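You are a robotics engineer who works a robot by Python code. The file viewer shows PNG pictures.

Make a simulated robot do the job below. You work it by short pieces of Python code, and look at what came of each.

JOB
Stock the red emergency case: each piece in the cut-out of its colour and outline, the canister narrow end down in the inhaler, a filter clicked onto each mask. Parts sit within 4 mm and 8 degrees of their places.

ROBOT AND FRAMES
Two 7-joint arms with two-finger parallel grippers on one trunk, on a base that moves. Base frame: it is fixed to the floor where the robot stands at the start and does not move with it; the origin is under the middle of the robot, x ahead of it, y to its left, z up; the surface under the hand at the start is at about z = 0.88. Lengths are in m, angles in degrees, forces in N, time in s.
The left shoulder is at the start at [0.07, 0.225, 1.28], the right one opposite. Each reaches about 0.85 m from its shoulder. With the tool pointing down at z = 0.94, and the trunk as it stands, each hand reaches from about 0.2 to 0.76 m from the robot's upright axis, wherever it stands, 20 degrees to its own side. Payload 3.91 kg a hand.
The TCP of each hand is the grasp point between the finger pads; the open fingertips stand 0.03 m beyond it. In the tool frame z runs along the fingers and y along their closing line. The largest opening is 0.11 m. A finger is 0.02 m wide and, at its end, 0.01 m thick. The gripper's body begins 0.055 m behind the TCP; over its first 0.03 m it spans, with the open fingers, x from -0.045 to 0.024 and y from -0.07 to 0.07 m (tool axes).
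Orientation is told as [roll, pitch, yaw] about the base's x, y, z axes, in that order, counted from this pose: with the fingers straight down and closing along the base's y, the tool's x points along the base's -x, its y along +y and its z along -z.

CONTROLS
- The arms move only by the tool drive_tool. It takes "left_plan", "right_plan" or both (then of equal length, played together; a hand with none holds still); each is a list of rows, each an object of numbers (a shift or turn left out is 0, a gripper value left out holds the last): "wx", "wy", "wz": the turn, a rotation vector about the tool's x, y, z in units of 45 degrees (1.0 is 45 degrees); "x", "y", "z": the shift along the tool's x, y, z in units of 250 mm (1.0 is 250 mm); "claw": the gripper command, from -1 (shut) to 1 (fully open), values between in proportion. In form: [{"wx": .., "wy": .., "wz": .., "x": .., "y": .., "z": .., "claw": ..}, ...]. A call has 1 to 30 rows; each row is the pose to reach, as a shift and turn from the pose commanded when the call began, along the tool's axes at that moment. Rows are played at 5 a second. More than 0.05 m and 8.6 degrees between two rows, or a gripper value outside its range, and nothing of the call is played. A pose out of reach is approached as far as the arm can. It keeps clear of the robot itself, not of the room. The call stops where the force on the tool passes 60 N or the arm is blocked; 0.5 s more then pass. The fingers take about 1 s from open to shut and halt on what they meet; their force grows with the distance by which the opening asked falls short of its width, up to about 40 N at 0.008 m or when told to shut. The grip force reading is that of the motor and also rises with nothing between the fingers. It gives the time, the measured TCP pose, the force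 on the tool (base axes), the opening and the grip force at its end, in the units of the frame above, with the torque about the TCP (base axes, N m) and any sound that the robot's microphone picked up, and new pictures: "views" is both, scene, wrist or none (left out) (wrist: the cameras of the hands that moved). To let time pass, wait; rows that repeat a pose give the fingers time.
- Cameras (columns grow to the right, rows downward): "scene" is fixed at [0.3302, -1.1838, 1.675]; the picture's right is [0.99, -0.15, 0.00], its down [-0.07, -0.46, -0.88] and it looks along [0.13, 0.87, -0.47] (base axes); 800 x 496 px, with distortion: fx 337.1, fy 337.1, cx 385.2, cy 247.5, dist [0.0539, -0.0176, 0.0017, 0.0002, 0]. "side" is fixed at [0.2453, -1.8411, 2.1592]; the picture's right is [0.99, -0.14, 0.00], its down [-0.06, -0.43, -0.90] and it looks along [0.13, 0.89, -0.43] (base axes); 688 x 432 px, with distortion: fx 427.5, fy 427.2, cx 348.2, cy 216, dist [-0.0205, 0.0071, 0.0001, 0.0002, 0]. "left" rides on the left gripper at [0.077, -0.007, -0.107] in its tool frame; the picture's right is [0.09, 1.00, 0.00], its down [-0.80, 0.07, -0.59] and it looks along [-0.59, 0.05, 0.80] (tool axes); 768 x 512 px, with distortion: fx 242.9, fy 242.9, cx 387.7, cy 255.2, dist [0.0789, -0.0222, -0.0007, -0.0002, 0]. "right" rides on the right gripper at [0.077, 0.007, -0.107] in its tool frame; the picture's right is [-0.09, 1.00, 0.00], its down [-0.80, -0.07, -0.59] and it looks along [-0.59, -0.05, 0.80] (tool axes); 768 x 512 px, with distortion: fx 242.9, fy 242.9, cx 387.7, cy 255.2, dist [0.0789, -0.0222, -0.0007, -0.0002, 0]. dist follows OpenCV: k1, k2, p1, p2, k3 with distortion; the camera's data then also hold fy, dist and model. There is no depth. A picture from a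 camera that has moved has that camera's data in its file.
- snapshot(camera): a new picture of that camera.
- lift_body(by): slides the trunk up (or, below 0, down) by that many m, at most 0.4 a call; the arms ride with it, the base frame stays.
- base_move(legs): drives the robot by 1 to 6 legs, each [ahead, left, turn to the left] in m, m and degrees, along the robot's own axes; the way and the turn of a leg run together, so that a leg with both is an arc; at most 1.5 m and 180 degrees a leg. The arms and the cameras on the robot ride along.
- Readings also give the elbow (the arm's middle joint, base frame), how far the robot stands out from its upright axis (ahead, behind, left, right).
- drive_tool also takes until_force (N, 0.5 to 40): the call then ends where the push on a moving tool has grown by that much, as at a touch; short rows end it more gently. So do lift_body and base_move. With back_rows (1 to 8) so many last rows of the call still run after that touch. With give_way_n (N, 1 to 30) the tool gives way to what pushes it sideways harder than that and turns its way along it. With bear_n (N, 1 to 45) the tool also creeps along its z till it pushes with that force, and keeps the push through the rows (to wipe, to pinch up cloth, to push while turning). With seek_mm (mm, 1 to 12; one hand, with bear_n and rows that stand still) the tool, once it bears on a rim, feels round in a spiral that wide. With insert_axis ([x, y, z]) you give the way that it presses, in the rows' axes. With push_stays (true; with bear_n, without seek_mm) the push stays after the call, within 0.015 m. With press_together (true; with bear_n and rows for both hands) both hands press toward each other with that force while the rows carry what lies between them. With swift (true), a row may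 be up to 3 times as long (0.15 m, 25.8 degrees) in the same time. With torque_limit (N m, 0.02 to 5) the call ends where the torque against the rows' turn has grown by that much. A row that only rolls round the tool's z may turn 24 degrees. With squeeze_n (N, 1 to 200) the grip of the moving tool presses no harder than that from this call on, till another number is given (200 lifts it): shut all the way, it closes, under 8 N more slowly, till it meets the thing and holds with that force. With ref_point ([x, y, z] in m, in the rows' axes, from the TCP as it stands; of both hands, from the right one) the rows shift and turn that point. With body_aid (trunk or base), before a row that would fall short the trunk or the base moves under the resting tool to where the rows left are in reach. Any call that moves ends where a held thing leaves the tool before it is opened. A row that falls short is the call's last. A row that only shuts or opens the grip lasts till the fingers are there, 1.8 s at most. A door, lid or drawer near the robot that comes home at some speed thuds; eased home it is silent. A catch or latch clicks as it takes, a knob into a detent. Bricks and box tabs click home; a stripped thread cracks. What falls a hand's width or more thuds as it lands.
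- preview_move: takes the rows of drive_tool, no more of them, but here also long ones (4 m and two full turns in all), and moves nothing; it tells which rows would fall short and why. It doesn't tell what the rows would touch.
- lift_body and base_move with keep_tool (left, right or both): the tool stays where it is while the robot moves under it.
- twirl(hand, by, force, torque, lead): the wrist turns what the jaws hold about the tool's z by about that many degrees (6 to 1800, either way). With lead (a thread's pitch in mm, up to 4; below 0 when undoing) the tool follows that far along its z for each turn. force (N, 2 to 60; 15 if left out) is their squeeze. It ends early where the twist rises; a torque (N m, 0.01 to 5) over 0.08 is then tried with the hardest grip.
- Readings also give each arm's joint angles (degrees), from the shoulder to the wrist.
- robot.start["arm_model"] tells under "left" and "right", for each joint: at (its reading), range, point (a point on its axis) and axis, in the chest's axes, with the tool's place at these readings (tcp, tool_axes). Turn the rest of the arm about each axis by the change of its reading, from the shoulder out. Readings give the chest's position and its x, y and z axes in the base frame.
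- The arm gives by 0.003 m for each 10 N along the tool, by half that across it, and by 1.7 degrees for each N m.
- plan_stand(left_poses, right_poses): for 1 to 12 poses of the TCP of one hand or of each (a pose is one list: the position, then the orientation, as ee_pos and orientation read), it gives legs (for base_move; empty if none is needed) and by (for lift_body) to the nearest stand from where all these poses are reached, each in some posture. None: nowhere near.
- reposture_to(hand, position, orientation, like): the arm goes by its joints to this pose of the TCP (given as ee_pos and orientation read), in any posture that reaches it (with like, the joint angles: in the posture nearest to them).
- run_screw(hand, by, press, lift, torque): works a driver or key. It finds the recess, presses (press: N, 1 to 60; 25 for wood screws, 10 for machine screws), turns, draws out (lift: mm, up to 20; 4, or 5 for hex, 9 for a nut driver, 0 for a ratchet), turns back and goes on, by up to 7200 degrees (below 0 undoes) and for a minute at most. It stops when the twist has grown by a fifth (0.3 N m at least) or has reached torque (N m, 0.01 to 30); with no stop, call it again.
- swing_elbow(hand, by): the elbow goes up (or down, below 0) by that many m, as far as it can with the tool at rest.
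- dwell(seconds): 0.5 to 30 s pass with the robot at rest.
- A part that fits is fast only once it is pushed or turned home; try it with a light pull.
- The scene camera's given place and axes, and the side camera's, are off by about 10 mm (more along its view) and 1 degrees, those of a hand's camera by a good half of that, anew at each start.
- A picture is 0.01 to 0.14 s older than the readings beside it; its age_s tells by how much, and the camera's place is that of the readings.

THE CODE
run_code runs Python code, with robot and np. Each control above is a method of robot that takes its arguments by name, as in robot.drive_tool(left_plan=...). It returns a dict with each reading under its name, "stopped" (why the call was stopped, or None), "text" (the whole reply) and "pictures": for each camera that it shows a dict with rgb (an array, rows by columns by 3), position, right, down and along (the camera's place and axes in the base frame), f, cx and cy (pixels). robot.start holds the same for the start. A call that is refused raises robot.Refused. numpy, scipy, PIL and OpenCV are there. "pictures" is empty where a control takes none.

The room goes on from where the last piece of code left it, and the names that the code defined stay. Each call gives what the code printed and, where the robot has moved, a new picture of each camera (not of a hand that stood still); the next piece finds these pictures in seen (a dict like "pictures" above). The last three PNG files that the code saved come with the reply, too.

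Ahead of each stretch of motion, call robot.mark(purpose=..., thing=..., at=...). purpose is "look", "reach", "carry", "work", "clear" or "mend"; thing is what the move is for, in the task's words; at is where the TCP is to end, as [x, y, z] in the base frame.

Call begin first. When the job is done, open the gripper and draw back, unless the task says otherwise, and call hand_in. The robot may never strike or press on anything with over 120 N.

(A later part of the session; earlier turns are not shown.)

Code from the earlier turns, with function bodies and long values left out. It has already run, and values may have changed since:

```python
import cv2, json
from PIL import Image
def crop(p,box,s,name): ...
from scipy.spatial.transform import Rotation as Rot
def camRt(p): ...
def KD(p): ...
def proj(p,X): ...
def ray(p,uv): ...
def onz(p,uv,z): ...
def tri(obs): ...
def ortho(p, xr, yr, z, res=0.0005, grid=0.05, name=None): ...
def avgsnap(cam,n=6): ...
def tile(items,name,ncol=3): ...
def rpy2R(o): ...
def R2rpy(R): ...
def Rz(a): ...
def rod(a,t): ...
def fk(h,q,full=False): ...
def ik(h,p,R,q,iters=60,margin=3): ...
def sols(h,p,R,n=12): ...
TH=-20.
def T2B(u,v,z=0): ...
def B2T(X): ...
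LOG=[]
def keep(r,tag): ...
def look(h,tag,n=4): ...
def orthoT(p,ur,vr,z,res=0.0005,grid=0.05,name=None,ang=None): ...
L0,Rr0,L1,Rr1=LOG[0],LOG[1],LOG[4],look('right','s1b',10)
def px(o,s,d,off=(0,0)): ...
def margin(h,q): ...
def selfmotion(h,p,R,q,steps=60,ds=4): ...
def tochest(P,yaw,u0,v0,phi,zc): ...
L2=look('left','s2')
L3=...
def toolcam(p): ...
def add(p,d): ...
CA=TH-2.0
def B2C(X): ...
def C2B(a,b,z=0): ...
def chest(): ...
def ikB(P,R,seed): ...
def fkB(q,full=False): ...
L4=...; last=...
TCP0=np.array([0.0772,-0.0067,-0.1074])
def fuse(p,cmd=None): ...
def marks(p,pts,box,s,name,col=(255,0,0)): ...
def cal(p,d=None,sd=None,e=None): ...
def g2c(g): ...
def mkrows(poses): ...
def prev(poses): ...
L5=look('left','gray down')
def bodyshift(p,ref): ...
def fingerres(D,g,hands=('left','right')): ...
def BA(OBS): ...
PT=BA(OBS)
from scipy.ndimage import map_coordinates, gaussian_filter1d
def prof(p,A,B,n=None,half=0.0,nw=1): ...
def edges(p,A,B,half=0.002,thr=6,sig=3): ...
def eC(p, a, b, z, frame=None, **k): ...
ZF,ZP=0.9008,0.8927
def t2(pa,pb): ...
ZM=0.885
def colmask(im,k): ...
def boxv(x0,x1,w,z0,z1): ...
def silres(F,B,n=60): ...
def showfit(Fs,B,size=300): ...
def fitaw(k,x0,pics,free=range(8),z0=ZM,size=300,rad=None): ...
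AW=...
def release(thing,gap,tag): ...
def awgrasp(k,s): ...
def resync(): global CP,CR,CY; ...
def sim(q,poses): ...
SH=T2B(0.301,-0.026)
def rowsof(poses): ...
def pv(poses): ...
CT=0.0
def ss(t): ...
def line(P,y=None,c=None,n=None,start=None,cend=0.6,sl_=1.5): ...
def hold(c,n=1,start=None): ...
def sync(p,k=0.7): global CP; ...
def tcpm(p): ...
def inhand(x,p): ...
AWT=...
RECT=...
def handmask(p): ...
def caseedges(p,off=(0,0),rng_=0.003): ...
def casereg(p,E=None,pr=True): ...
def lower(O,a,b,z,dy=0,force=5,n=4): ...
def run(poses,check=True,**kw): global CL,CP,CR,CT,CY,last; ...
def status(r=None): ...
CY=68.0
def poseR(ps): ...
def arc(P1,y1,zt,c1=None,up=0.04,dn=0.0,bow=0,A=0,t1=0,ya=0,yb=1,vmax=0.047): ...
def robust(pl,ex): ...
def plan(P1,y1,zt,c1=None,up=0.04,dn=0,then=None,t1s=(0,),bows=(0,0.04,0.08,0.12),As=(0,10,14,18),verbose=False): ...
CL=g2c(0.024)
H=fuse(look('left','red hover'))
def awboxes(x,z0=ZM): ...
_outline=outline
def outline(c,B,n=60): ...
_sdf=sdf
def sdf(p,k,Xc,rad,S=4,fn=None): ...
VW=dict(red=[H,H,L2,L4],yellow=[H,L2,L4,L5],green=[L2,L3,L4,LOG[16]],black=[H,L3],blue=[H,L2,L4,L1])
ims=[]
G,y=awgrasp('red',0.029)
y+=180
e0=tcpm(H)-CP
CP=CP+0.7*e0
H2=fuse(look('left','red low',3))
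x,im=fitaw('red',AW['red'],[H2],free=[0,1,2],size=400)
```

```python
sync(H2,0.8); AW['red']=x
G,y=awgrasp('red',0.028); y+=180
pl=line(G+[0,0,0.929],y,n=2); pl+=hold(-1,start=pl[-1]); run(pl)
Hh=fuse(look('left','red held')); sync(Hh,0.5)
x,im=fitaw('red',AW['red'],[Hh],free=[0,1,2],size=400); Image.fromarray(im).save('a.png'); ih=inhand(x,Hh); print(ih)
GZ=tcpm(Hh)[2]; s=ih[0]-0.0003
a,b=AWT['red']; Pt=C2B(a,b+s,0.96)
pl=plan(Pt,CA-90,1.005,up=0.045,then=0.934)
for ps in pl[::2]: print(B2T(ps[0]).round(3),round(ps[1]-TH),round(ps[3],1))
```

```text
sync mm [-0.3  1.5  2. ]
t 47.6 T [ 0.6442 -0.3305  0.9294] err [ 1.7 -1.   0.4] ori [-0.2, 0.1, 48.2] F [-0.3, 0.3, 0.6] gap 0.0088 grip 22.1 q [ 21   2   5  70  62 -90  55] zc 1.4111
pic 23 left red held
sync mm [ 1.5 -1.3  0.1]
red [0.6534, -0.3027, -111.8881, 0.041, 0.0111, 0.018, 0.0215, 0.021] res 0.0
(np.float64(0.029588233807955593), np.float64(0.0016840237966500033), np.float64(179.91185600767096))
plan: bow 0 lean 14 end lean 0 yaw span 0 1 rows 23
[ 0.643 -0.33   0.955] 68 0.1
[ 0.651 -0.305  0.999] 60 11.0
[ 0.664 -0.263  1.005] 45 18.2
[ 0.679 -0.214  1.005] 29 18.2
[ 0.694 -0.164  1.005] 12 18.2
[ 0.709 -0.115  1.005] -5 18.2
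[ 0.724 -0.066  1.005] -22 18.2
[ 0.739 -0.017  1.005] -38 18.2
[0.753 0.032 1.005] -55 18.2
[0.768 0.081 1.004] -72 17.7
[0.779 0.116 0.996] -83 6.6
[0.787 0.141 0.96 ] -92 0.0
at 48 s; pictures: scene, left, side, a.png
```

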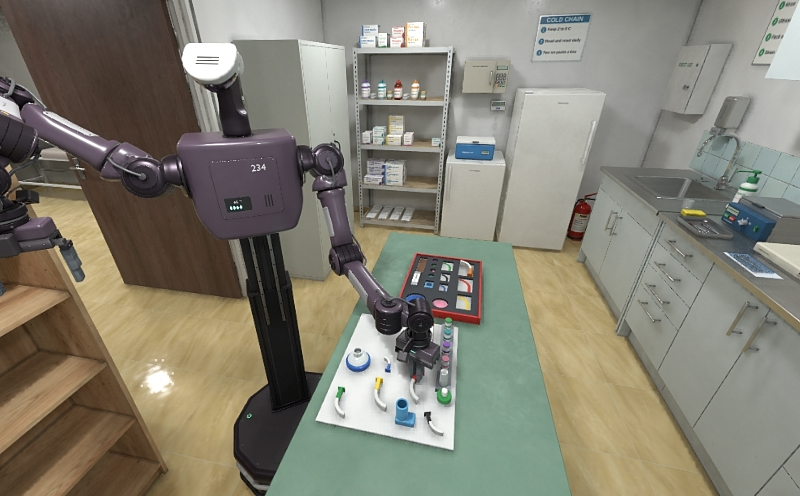

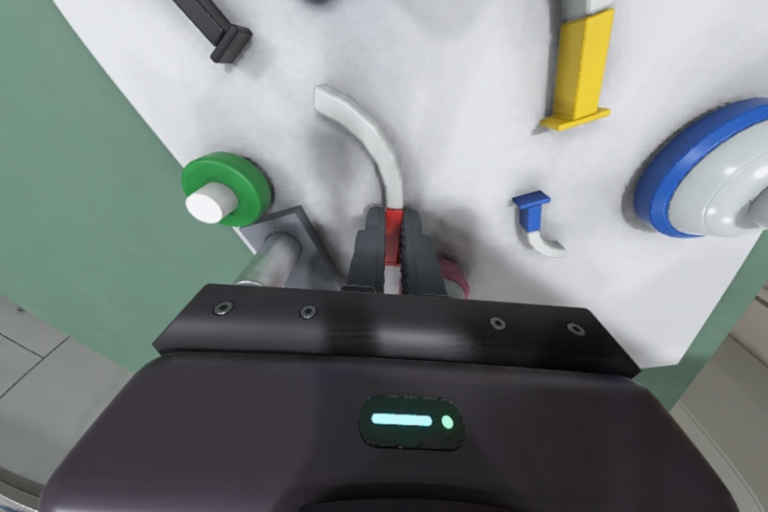

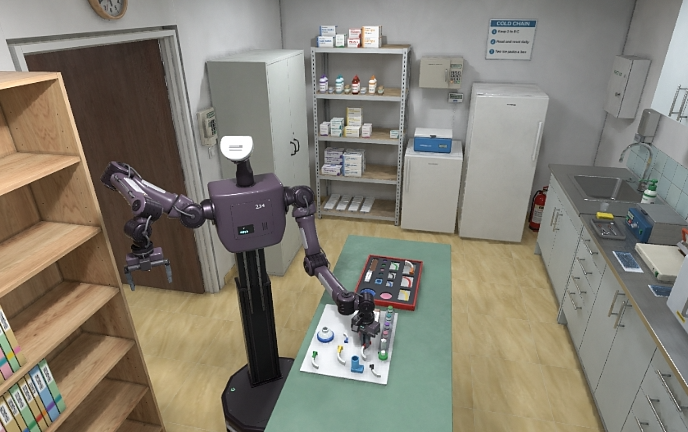

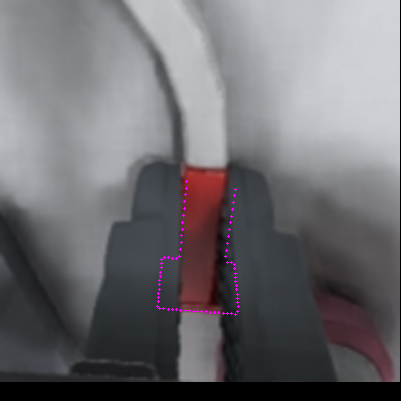

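```python
def Hf(p):
    m=tcpm(p); M=Rz(p['ori'][2])
    return lambda a,b,z: np.r_[(m+M@np.array([a,b,0]))[:2],z]
f=Hf(Hh); print(eC(Hh,(-0.03,0),(0.04,0),0.9045,f,half=0.001,thr=8), eC(Hh,(0.02,0),(0.04,0),0.906,f,half=0.001,thr=8))
f2_=Hf(H2); print(eC(H2,(-0.03,-0.0017),(0.04,-0.0017),0.9045,f2_,half=0.001,thr=8))
orthoT(cal(Hh),B2C(tcpm(Hh))[0]+np.array([-.05,.05]),B2C(tcpm(Hh))[1]+np.array([-.09,.04]),0.904,0.0002,0.01,'a.png',CA)
OB={k:(PT[k][:2].copy(),r,PT[k][2]) for k,r in dict(can=.012,f1=.02,f2=.02,inh=.018,pb=.036,pp=.027,vg=.011,vt=.011,vpu=.011,vpk=.011).items()}
OB['pb']=(PT['pb'][:2],.03,.936); OB['pp']=(PT['pp'][:2],.02,.936)
HELD=np.zeros((0,3))
def clearance(pl):
    best=(9,None); prevp=(CP,CY,CL,CT)
    for ps in pl:
        for t in(.25,.5,.75,1):
            q=[np.array(a)*(1-t)+np.array(b)*t for a,b in zip(prevp,ps)]; g=max(last['left_finger_gap'] if len(HELD) else (q[2]+1)*0.055,0)/2
            F=[[x,sy*y,0.033] for x in(-.01,.01) for sy in(-1,1) for y in(g,g+.01)]+[[x,sy*(g+.019),0.007] for x in(-.01,.01) for sy in(-1,1)]
            F+=[[x,y,-0.055] for x in(-.045,0,.024) for y in np.linspace(-.07,.07,7)]+[[0.09,0,-0.095]]
            X=np.vstack([F,HELD])@poseR(q).T+q[0]
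            for k,(c,r,z) in OB.items():
                dh=np.linalg.norm(X[:,:2]-c,axis=1)-r; dv=X[:,2]-z
                d=np.where((dh>0)&(dv>0),np.hypot(dh,dv),np.maximum(dh,dv)).min()
                if d<best[0]: best=(d,k)
        prevp=ps
    return best
def plan(P1,y1,zts,c1=None,up=0.04,dn=0,then=None,t1s=(0,),bows=(0,0.04,0.08,0.12),As=(0,7,10,14,18),verbose=False,clr=0.012):
    zts=np.atleast_1d(zts)
    cands=sorted([(A*0.6+abs(bow)*100+t1+(abs(ya)+abs(1-yb))*12+(zt-zts[0])*200,bow,A,t1,ya,yb,zt) for zt in zts for bow in bows for A in As for t1 in t1s for ya,yb in(((0,1),(0.3,1),(0,0.7)) if abs(y1-CY)>30 else ((0,1),))])
    for _,bow,A,t1,ya,yb,zt in cands:
        pl=arc(P1,y1,zt,c1,up,dn,bow,A,t1,ya,yb)
        if len(pl)>29: continue
        cl=clearance(pl)
        if cl[0]<clr:
            if verbose: print(bow,A,t1,ya,yb,zt,cl)
            continue
        ex=[] if then is None else [(np.r_[np.array(P1)[:2],then],y1,pl[-1][2],0)]
        t=robust(pl,ex)
        if verbose: print(bow,A,t1,ya,yb,zt,len(pl),t and t[:170])
        if t is None:
            print('plan: bow',bow,'lean',A,'end lean',t1,'yaw span',ya,yb,'zt',zt,'rows',len(pl),'clear',round(cl[0],3),cl[1]); return pl
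    raise RuntimeError('no plan')
def awheld(k,s,flip,drop):
    a0,a1,b0,b1=RECT[k]; L=b1-b0-0.004; W=AWT[k][0]-a0-0.002; Lb=0.45*L
    pts=[(0,-.011),(0,.011),(Lb/2,0)]+[(Lb+(L-Lb)*np.sin(t)/np.sin(1.2),W*(1-np.cos(t))/(1-np.cos(1.2))) for t in np.linspace(0,1.2,6)]
    sg=-1 if flip else 1
    return np.array([[-sg*(x-s),sg*y,drop] for x,y in pts])
HELD=awheld('red',0.0293,True,GZ-0.885); print(clearance(pl))
pl=plan(Pt,CA-90,(1.005,1.02),up=0.045,then=0.934)
```

```text
[(-0.012, -81), (-0.0108, 17), (0.0275, -20), (0.0287, 22), (0.0311, 37)] [(0.0263, -20), (0.0274, 22), (0.0298, 37)]
[(-0.0148, -80), (-0.0134, 21), (0.0248, -8), (0.0262, 9), (0.028, 28)]
(np.float64(0.008299481134733647), 'pp')
plan: bow 0 lean 14 end lean 0 yaw span 0 1 zt 1.02 rows 24 clear 0.015 pp
at 48 s; pictures: scene, side, a.png
```

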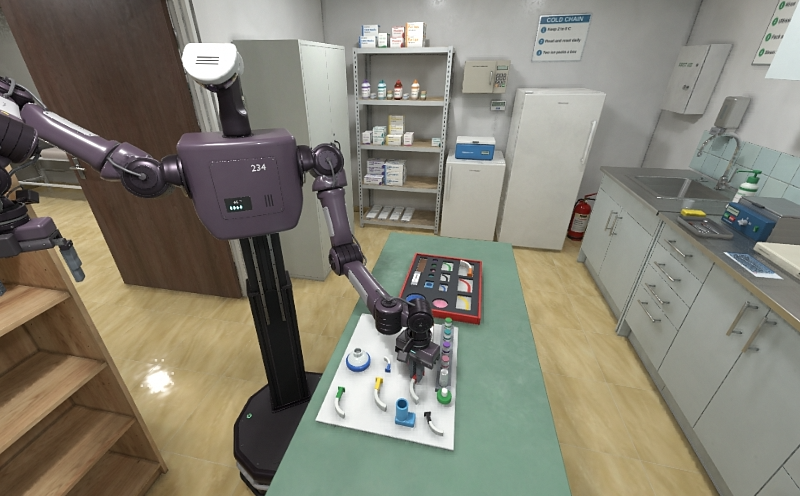

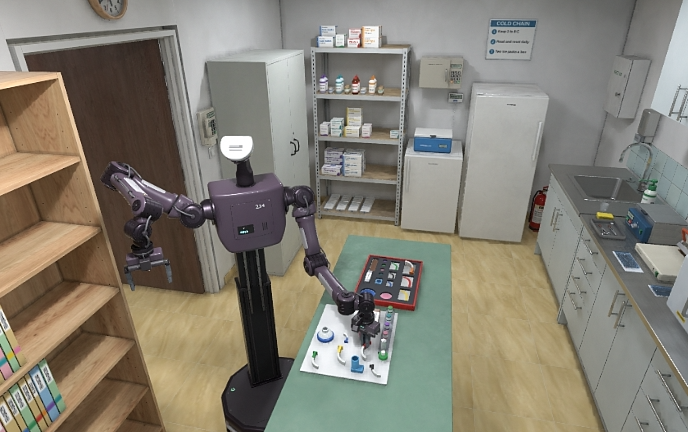

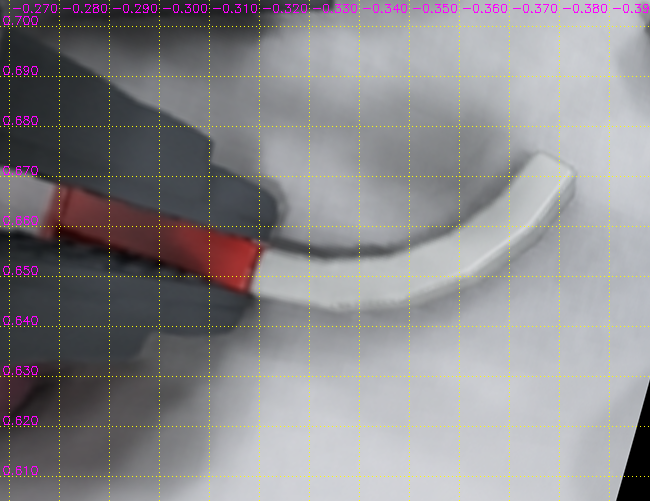

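```python
s=0.0297
robot.mark(purpose='carry',thing='red airway to its cut-out',at=[*Pt[:2].tolist(),GZ+0.006])
run(pl)
O=fuse(look('left','red over')); o,v,_,_=casereg(O); print(B2C(tcpm(O)),a,b+s)
ims=[orthoT(cal(O),(0.72,0.81),(0.12,0.37),z,0.0002,0.01,None,CA) for z in(ZF,tcpm(O)[2]-GZ+0.9035)]
Image.fromarray(np.vstack(ims)).save('a.png')
```

```text
t 53.6 T [0.7864 0.1414 0.9564] err [-0.2  0.5 -3.6] ori [0.0, -0.1, -112.0] F [0.2, -0.1, -0.2] gap 0.0088 grip 21.9 q [   7   26   76   65  -13  -92 -101] zc 1.4106
pic 24 left red over
red over n 88 case seen at offset mm [-0.84 -0.19] deg -0.07 dz -0.17 mad 0.08
[0.78091457 0.16820253 0.95601745] 0.7812 0.16870000000000002
at 54 s; pictures: scene, left, side, a.png
```

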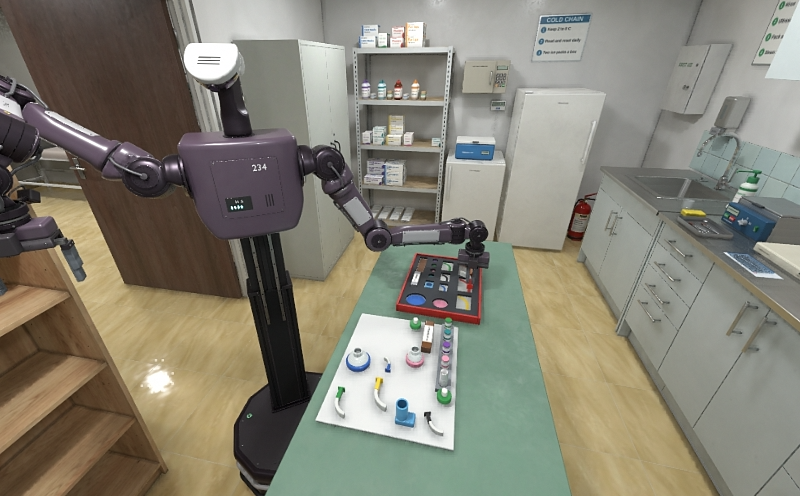

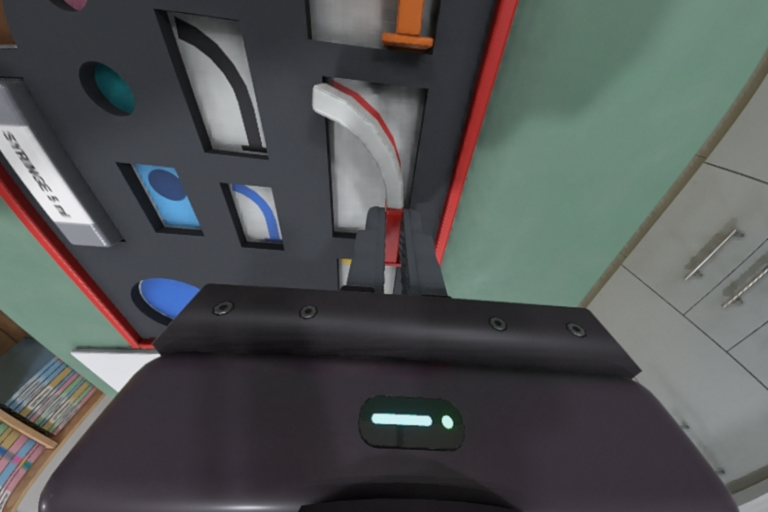

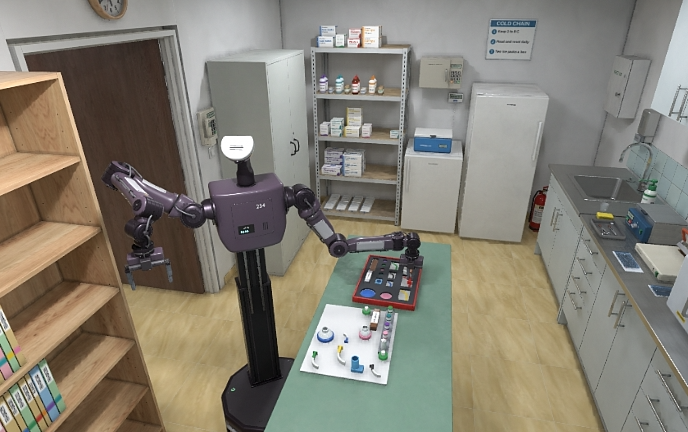

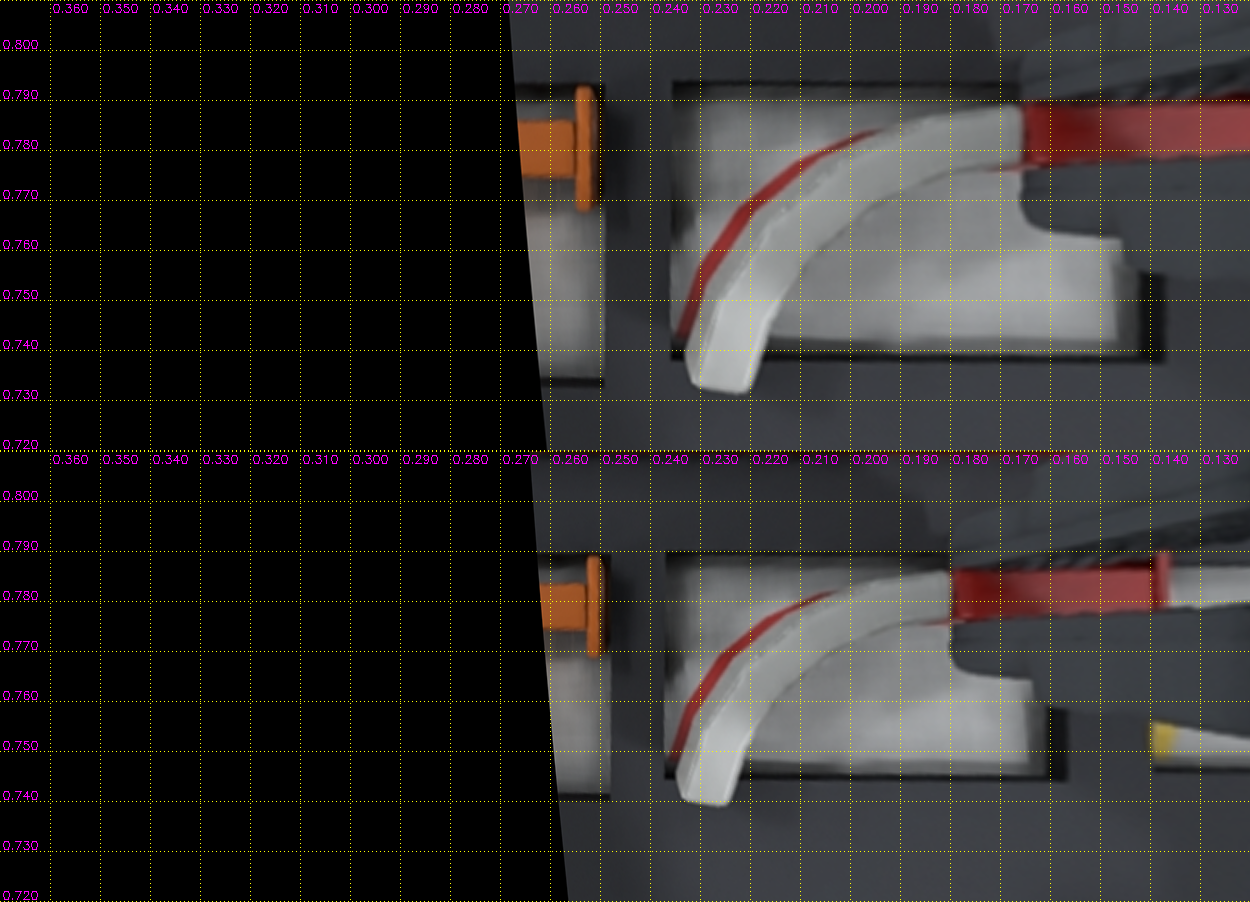

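```python
st=lower(O,a+0.0002,b+s,GZ+0.0055)
I=fuse(look('left','red in')); o,v,_,_=casereg(I); print(B2C(tcpm(I))-[*o,v[3]],(a,b+s,GZ+0.006))
crop(I,(280,50,500,310),4,'a.png')
```

```text
red over n 88 case seen at offset mm [-0.84 -0.19] deg -0.07 dz -0.17 mad 0.08
shift mm [-0.4  0.3] z meas 0.956
t 55.5 T [0.7881 0.1395 0.9338] err [ 1.9 -1.8 -2.7] ori [0.0, -0.1, -111.9] F [0.1, 1.9, 1.8] gap 0.0088 grip 22.4 q [   7   27   75   61  -13  -89 -100] zc 1.4106
pic 25 left red in
red in n 100 case seen at offset mm [-0.34 -0.71] deg -0.09 dz -0.18 mad 0.07
[0.78297106 0.16818436 0.93390064] (0.7812, 0.16870000000000002, np.float64(0.9350713456086805))
at 56 s; pictures: scene, left, side, a.png
```

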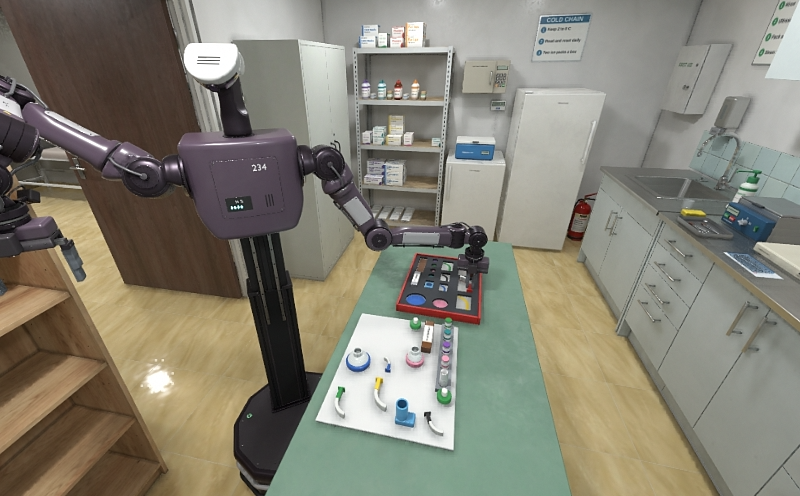

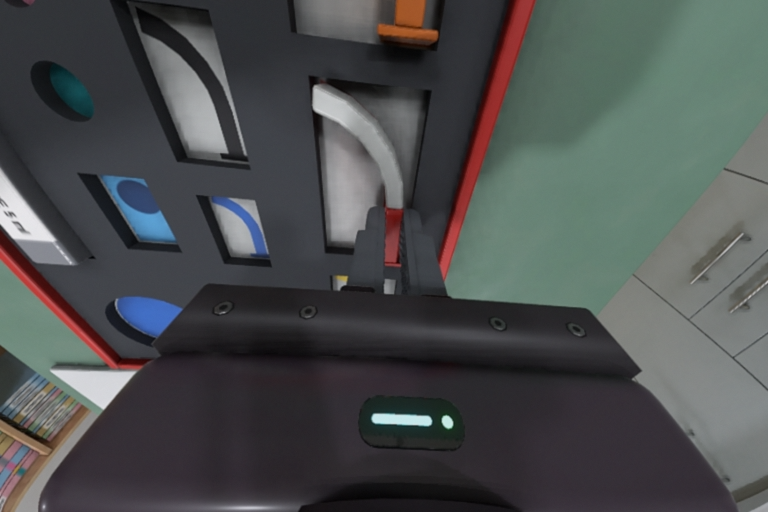

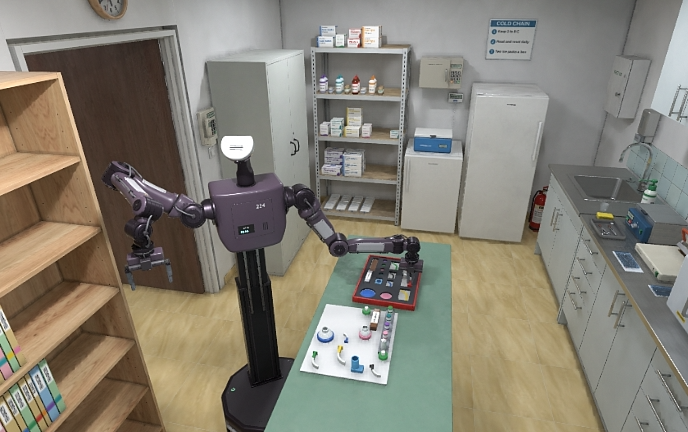

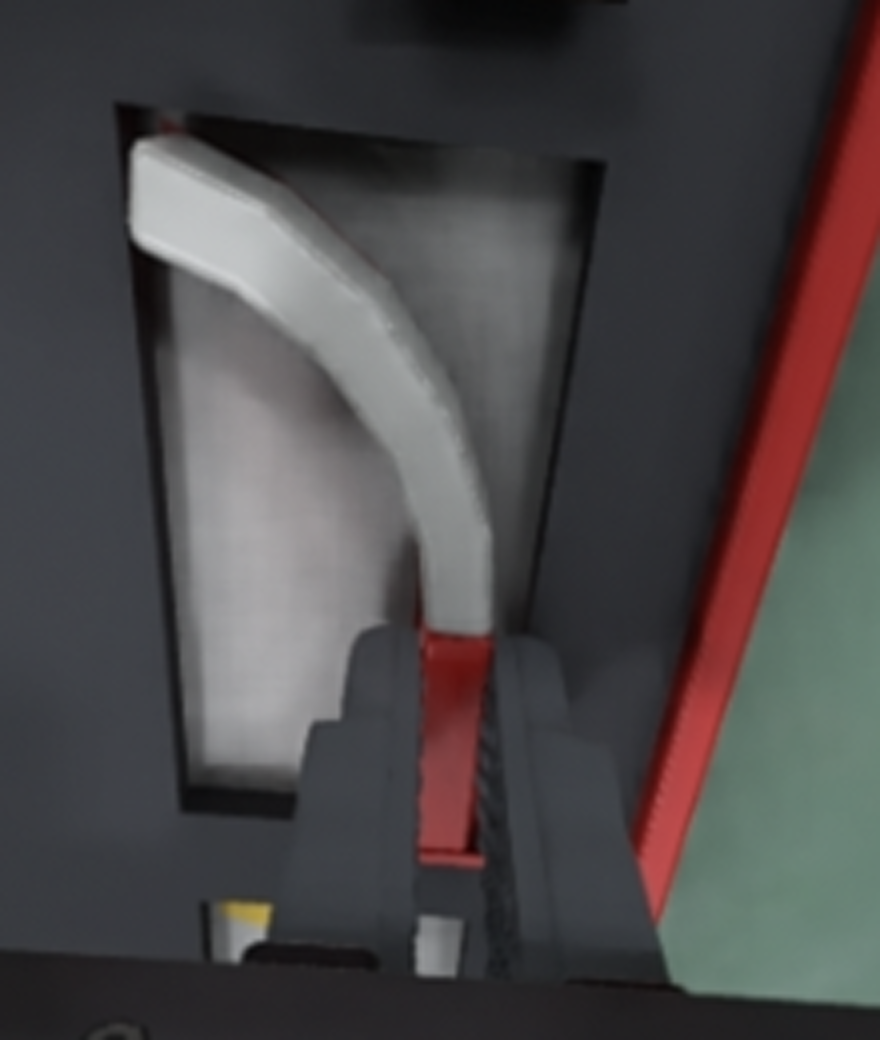

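```python
sync(I,0.6)
Rl=release('red airway',0.019,'red rel'); HELD=np.zeros((0,3))
AW['yellow'][7]=0.0195;AW['yellow'][5]=0.0165;AW['yellow'][6]=0.020
G,y=awgrasp('yellow',0.026)
pl=plan(G+[0,0,0.955],y,(0.995,),g2c(0.028),up=0.025,dn=0.02,then=0.929,t1s=(0,6))
robot.mark(purpose='reach',thing='yellow airway',at=(G+[0,0,0.929]).tolist())
run(pl)
H=fuse(look('left','yellow hover'))
x,im=fitaw('yellow',AW['yellow'],[H],free=[0,1,2,4,6],size=400); Image.fromarray(im).save('a.png'); print(inhand(x,H))
tile([(I,(290,60,450,300),4),(Rl,(290,60,450,300),4)],'b.png',2)
```

```text
sync mm [ 1.7 -1.2 -2.8]
t 56.9 T [0.7887 0.1402 0.9333] err [ 0.7  0.2 -0.4] ori [0.0, -0.1, -111.9] F [-0.2, -0.8, -0.8] gap 0.0192 grip 0.0 q [   7   27   75   61  -13  -89 -100] zc 1.4106
pic 26 left red rel
plan: bow 0 lean 0 end lean 0 yaw span 0 1 zt 0.995 rows 15 clear 0.026 pp
t 61.4 T [ 0.5456 -0.3814  0.9601] err [-0.   1.4  5.1] ori [-0.1, -0.1, -110.3] F [0.2, 0.5, -0.7] gap 0.028 grip 0.1 q [  9   0   0  90   1 -99 -36] zc 1.4103
pic 27 left yellow hover
yellow [0.5457, -0.3579, -89.3469, 0.037, 0.0099, 0.0165, 0.0204, 0.0195] res 0.12
(np.float64(-0.02378774951243598), np.float64(0.00018458356759603405), np.float64(0.953072362985381))
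at 61 s; pictures: scene, left, side, a.png, b.png
```

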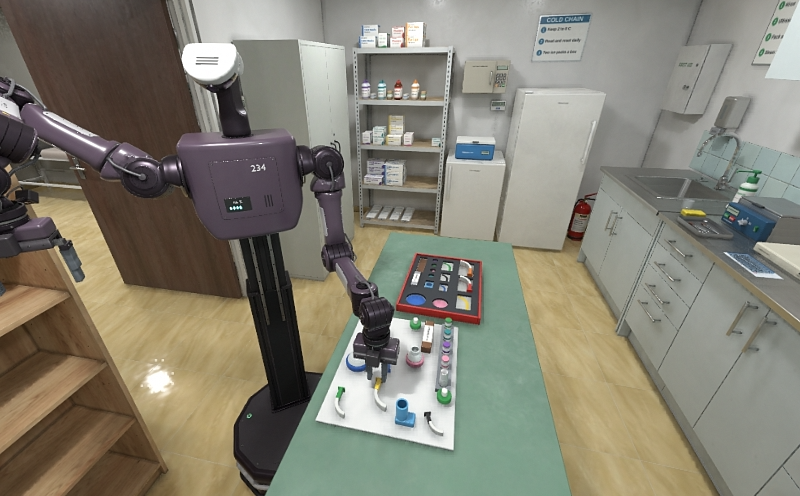

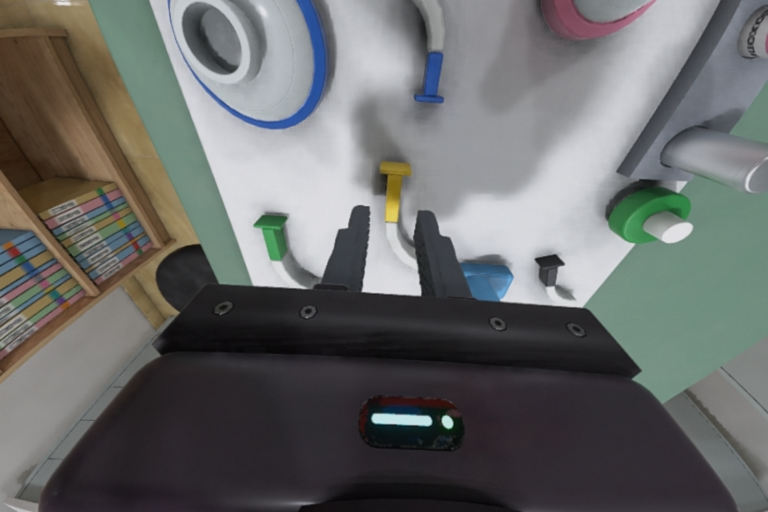

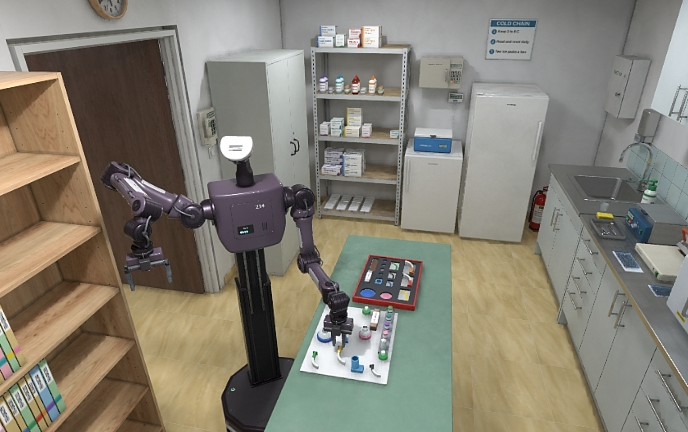

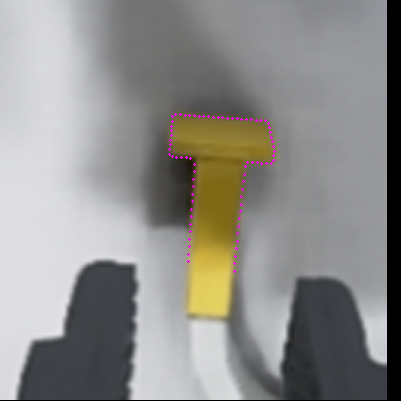

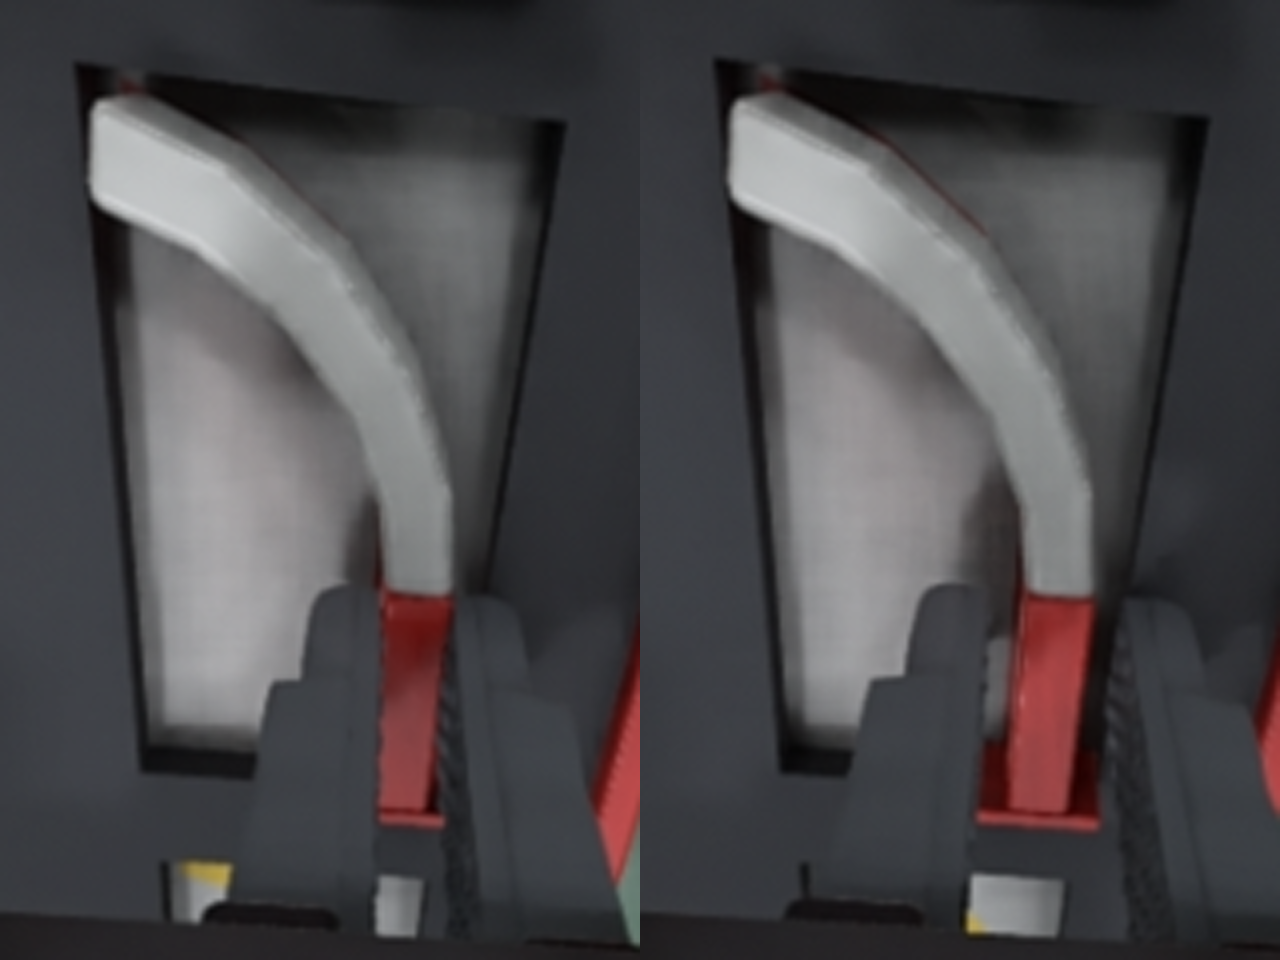

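```python
AW['yellow']=x; CP=CP+0.6*(tcpm(H)-CP)
G,y=awgrasp('yellow',0.025)
pl=line(G+[0,0,0.9285],y,n=2); pl+=hold(-1,start=pl[-1]); run(pl)
Hh=fuse(look('left','yellow held')); sync(Hh,0.5)
x,im=fitaw('yellow',AW['yellow'],[Hh],free=[0,1,2],size=400); Image.fromarray(im).save('a.png'); ih=inhand(x,Hh); print(ih)
GZ=tcpm(Hh)[2]; s=-ih[0]
print(eC(Hh,(-0.035,0),(0.02,0),0.9045,Hf(Hh),half=0.001,thr=8),eC(Hh,(-0.035,0),(-0.015,0),0.885,Hf(Hh),half=0.001,thr=8))
AWT['yellow']=(0.7795,0.0279); a,b=AWT['yellow']; Pt=C2B(a,b+s,GZ+0.026)
HELD=awheld('yellow',s,False,GZ-0.885)
pl=plan(Pt,CA+90,(1.0,1.015),up=0.045,dn=0.02,then=0.934)
```

```text
t 63.9 T [ 0.5453 -0.3839  0.9303] err [-0.7 -1.   1.8] ori [0.1, 0.1, -109.7] F [0.7, 1.1, 1.9] gap 0.0086 grip 18.2 q [  9   0  -1  85   1 -94 -35] zc 1.4103
pic 28 left yellow held
sync mm [-0.9 -1.1  1.5]
yellow [0.545, -0.3589, -89.9306, 0.037, 0.0099, 0.0165, 0.0204, 0.0195] res 0.12
(np.float64(-0.02509125217613131), np.float64(6.684136369680337e-05), np.float64(-0.2305661624222637))
[(-0.0314, 17), (-0.0254, -29), (-0.0235, -10), (-0.0226, 20), (0.0043, 8), (0.0077, 25), (0.012, -31), (0.0135, 50)] [(-0.025, 16), (-0.018, -26), (-0.0159, -13)]
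Traceback (most recent call last):
  File "code49", line 11, in <module>
    pl=plan(Pt,CA+90,(1.0,1.015),up=0.045,dn=0.02,then=0.934)
  File "code45", line 40, in plan
    raise RuntimeError('no plan')
RuntimeError: no plan
at 64 s; pictures: scene, left, side, a.png
```

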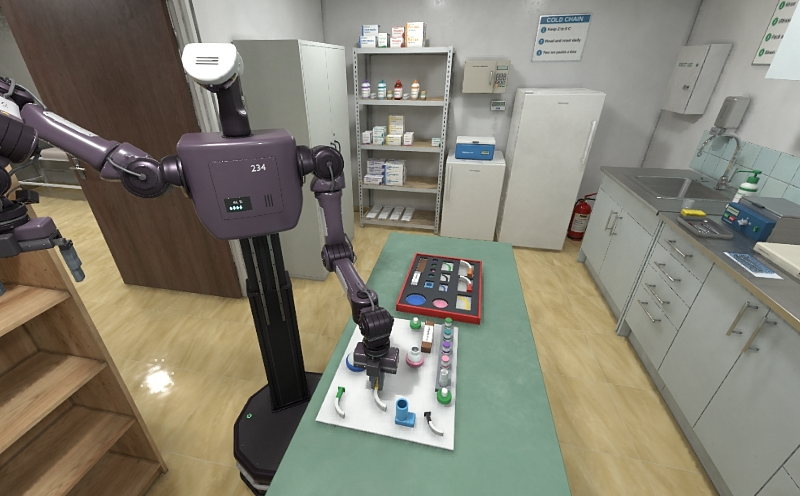

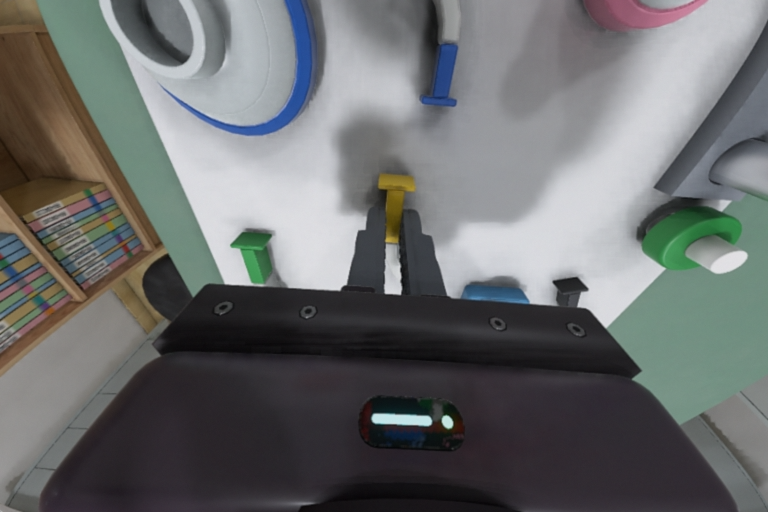

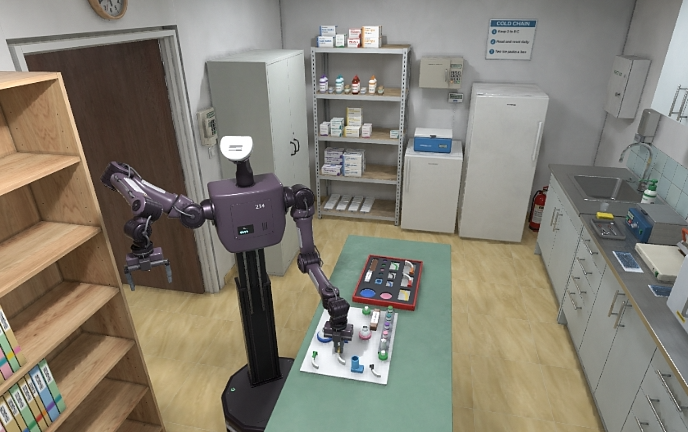

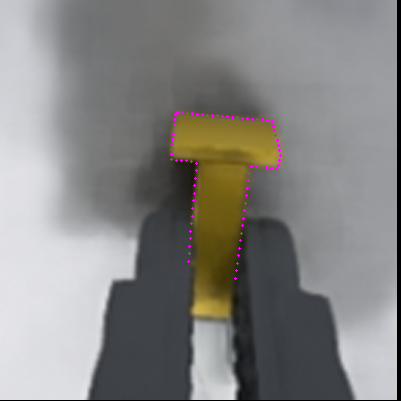

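```python
for A in(10,14):
    for ya in(0,0.15,0.3):
        pl=arc(Pt,CA+90,1.01,None,0.05,0.02,0,A,0,ya,1); print(A,ya,len(pl),clearance(pl),robust(pl,[]))
```

```text
10 0 25 (np.float64(0.02238541680760306), 'inh') margin 12: left hand would fall short: row 6, 7, 8, 9, 10, 11, 12, 13, 14, 15, 16, 17, 18, 19, 20, 21, 22, 23, 24, 25 (row 6: the arm would meet the robot's body; short by 0.022 m and 8.0 degrees; another posture of the arm reaches the last pose; with body_aid the robot looks for a place from which the rows are in reach)
10 0.15 27 (np.float64(0.023825125183020757), 'inh') margin 12: left hand would fall short: row 9, 10, 11, 12, 13, 14, 15, 16, 17, 18, 19, 20, 21, 22, 23, 24, 25, 26, 27 (row 9: the arm would meet the robot's body; short by 0.018 m and 8.0 degrees; another posture of the arm reaches the last pose; with body_aid the robot looks for a place from which the rows are in reach)
10 0.3 28 (np.float64(0.023727236908646487), 'inh') left hand would fall short: row 15, 16, 17, 18, 19, 20, 21, 22, 23, 24, 25, 26, 27, 28 (row 15: the arm would meet the robot's body; short by 0.011 m and 6.0 degrees; another posture of the arm reaches the last pose; with body_aid the robot looks for a place from which the rows are in reach)
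14 0 26 (np.float64(0.022962958126208594), 'inh') margin 12: left hand would fall short: row 23 (row 23: the arm would meet the robot's body; short by 0.017 m and 289.0 degrees; another posture of the arm reaches the last pose; with body_aid the robot looks for a place from which the rows are in reach)
14 0.15 28 (np.float64(0.023377675849232782), 'pp') margin 12: left hand would fall short: row 25 (row 25: the arm would meet the robot's body; short by 0.012 m and 254.0 degrees; another posture of the arm reaches the last pose; with body_aid the robot looks for a place from which the rows are in reach)
14 0.3 29 (np.float64(0.023377675849232782), 'pp') margin 12: left hand would fall short: row 27, 28, 29 (row 27: joint 5, 7 at its end (1 is at the shoulder); short by 0.001 m and 30.0 degrees; another posture of the arm reaches the last pose; with body_aid the robot looks for a place from which the rows are in reach)
at 64 s; pictures: scene, side
```

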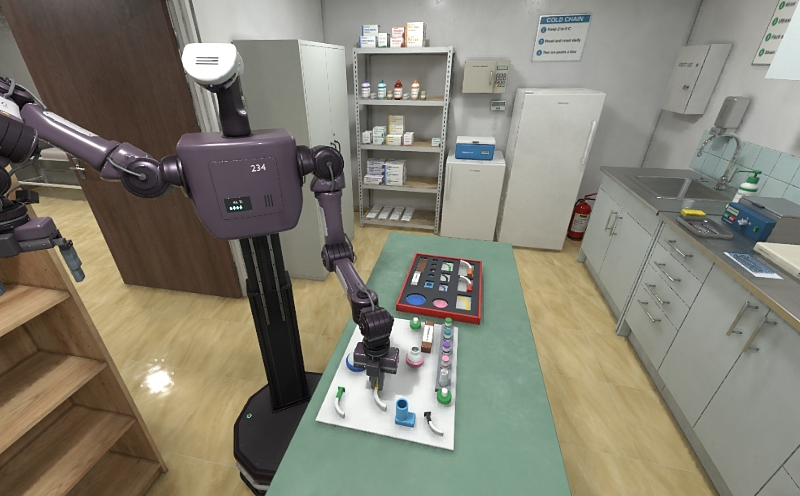

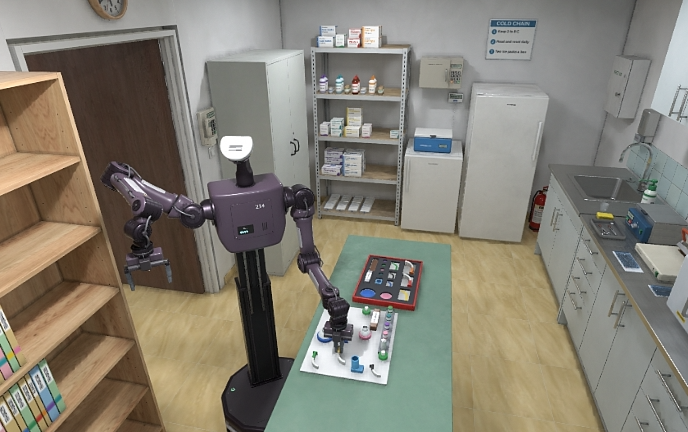

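```python
CT=np.zeros(2)
def poseR(ps):
    R=rpy2R([0,0,ps[1]])
    if len(ps)>3:
        L=np.radians(np.asarray(ps[3],float)*np.ones(2)); R=Rot.from_rotvec([L[1],-L[0],0]).as_matrix()@R
    return R
def arc(P1,y1,zt,c1=None,up=0.04,dn=0.0,bow=0,A=0,t1=0,ya=0,yb=1,mix=0,vmax=0.047):
    P0=CP.copy(); P1=np.array(P1,float); c1=CL if c1 is None else c1
    a=P0+[0,0,up]; b=P1+[0,0,dn]; pts=[];S_=[]
    for t in np.linspace(0,1,20,endpoint=False): pts.append(P0+(a-P0)*t);S_.append(0)
    for t in np.linspace(0,1,300):
        s=ss(t); xy=a[:2]+(b[:2]-a[:2])*s+4*s*(1-s)*T2B(bow,0)[:2]
        k0=min(1,t/0.25); k1=min(1,(1-t)/0.25)
        pts.append(np.r_[xy,zt-(zt-a[2])*(1-k0)**2-(zt-b[2])*(1-k1)**2]);S_.append(s)
    for t in np.linspace(0,1,21)[1:]: pts.append(b+(P1-b)*t);S_.append(1)
    pts=np.array(pts);S_=np.array(S_); Y=CY+(y1-CY)*np.clip((S_-ya)/(yb-ya),0,1)
    d=pts-SH; az=np.degrees(np.arctan2(d[:,1],d[:,0])); rel=Y-az
    m0=np.r_[0,np.cumsum(np.maximum(np.linalg.norm(np.diff(pts,axis=0),axis=1)/vmax,np.abs(np.diff(Y))/8.4))]
    Tl=A*ss((110-np.abs(rel))/55)*np.clip((pts[:,2]-0.925)/0.06,0,1.2)
    w0=1-ss((m0-(0.3 if up>0.01 else 0))/1.3); w1=1-ss((m0[-1]-m0-(dn/vmax*0.7 if t1==0 else 0))/1.8)
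    dr=np.radians(az+mix*rel); U=np.c_[np.cos(dr),np.sin(dr)]
    Tl=U*(Tl*(1-w0)*(1-w1)+t1*w1)[:,None]+np.outer(w0,np.asarray(CT)*np.ones(2))
    Rs=Rot.from_matrix([poseR((p,y,0,t)) for p,y,t in zip(pts,Y,Tl)])
    da=np.degrees((Rs[:-1].inv()*Rs[1:]).magnitude())
    m=np.r_[0,np.cumsum(np.maximum(np.linalg.norm(np.diff(pts,axis=0),axis=1)/vmax,da/8.4))]+np.arange(len(Y))*1e-9
    L=m[-1]; n=int(np.ceil(L+1.0)); w=np.ones(n); w[0]=0.6; w[-1]=0.4
    ms=np.cumsum(w)/w.sum()*L; I=lambda x,v: float(np.interp(x,m,v))
    return [(np.array([I(x,pts[:,j]) for j in range(3)]),I(x,Y),CL+(c1-CL)*float(np.clip((I(x,S_)-0.1)/0.4,0,1)),np.array([I(x,Tl[:,0]),I(x,Tl[:,1])])) for x in ms]
def line(P,y=None,c=None,n=None,start=None,cend=0.6,sl_=1.5):
    P0,y0,c0,t0=start or (CP,CY,CL,CT); y=y0 if y is None else y; c=c0 if c is None else c; t0=np.asarray(t0)*np.ones(2)
    n=n or int(max(2,np.ceil(np.linalg.norm(np.array(P)-P0)/0.019),np.ceil(abs(y-y0)/4),np.ceil(np.linalg.norm(t0)/3)))
    o=[]
    for i in range(1,n+1):
        t=i/n; s=0.5*(t+ss(t)); s=s+0.35*s*(1-s); sl=min(1,s*sl_)
        o.append((P0+(np.array(P)-P0)*[sl,sl,s],y0+(y-y0)*sl,c0+(c-c0)*min(1,t/cend),t0*(1-s)))
    return o
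def robust(pl,ex):
    OK='every row is in reach'
    t=pv(pl+ex)
    if OK not in t: return t
    n=len(pl)
    for dy in(8,-8):
        q=[]
        for i,(P,y,c,l) in enumerate(pl):
            d=(P-SH)[:2]; w=min(1,(i+1)/3,(n-i)/3); q.append((P,y+dy*w,c,l-2*w*d/np.linalg.norm(d)))
        t=pv(q)
        if OK not in t: return 'margin %d: '%dy+t
    return None
def plan(P1,y1,zts,c1=None,up=0.04,dn=0,then=None,t1s=(0,),bows=(0,0.04,0.08,0.12),As=(0,8,12,15),verbose=False,clr=0.012):
    zts=np.atleast_1d(zts)
    cands=sorted([(A*0.6+abs(bow)*100+t1+(abs(ya)+abs(1-yb))*12+(zt-zts[0])*200+mix,bow,A,t1,ya,yb,zt,mix) for zt in zts for bow in bows for A in As for mix in((0,0.5,1) if A else (0,)) for t1 in t1s for ya,yb in(((0,1),(0.2,1),(0,0.8)) if abs(y1-CY)>30 else ((0,1),))])
    for _,bow,A,t1,ya,yb,zt,mix in cands:
        pl=arc(P1,y1,zt,c1,up,dn,bow,A,t1,ya,yb,mix)
        if len(pl)>29: continue
        cl=clearance(pl)
        if cl[0]<clr:
            if verbose: print(bow,A,t1,ya,yb,zt,cl)
            continue
        ex=[] if then is None else [(np.r_[np.array(P1)[:2],then],y1,pl[-1][2],np.zeros(2))]
        t=robust(pl,ex)
        if verbose: print(bow,A,mix,t1,ya,yb,zt,len(pl),t and t[:170])
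        if t is None:
            print('plan: bow',bow,'lean',A,'mix',mix,'end lean',t1,'yaw span',ya,yb,'zt',zt,'rows',len(pl),'clear',round(cl[0],3),cl[1]); return pl
    raise RuntimeError('no plan')
import time; t0=time.time()
pl=plan(Pt,CA+90,(1.0,),up=0.045,dn=0.02,then=0.934,As=(8,12,15)); print(time.time()-t0)
```

```text
Traceback (most recent call last):
  File "code51", line 67, in <module>
    pl=plan(Pt,CA+90,(1.0,),up=0.045,dn=0.02,then=0.934,As=(8,12,15)); print(time.time()-t0)
  File "code51", line 65, in plan
    raise RuntimeError('no plan')
RuntimeError: no plan
at 64 s; pictures: scene, side
```

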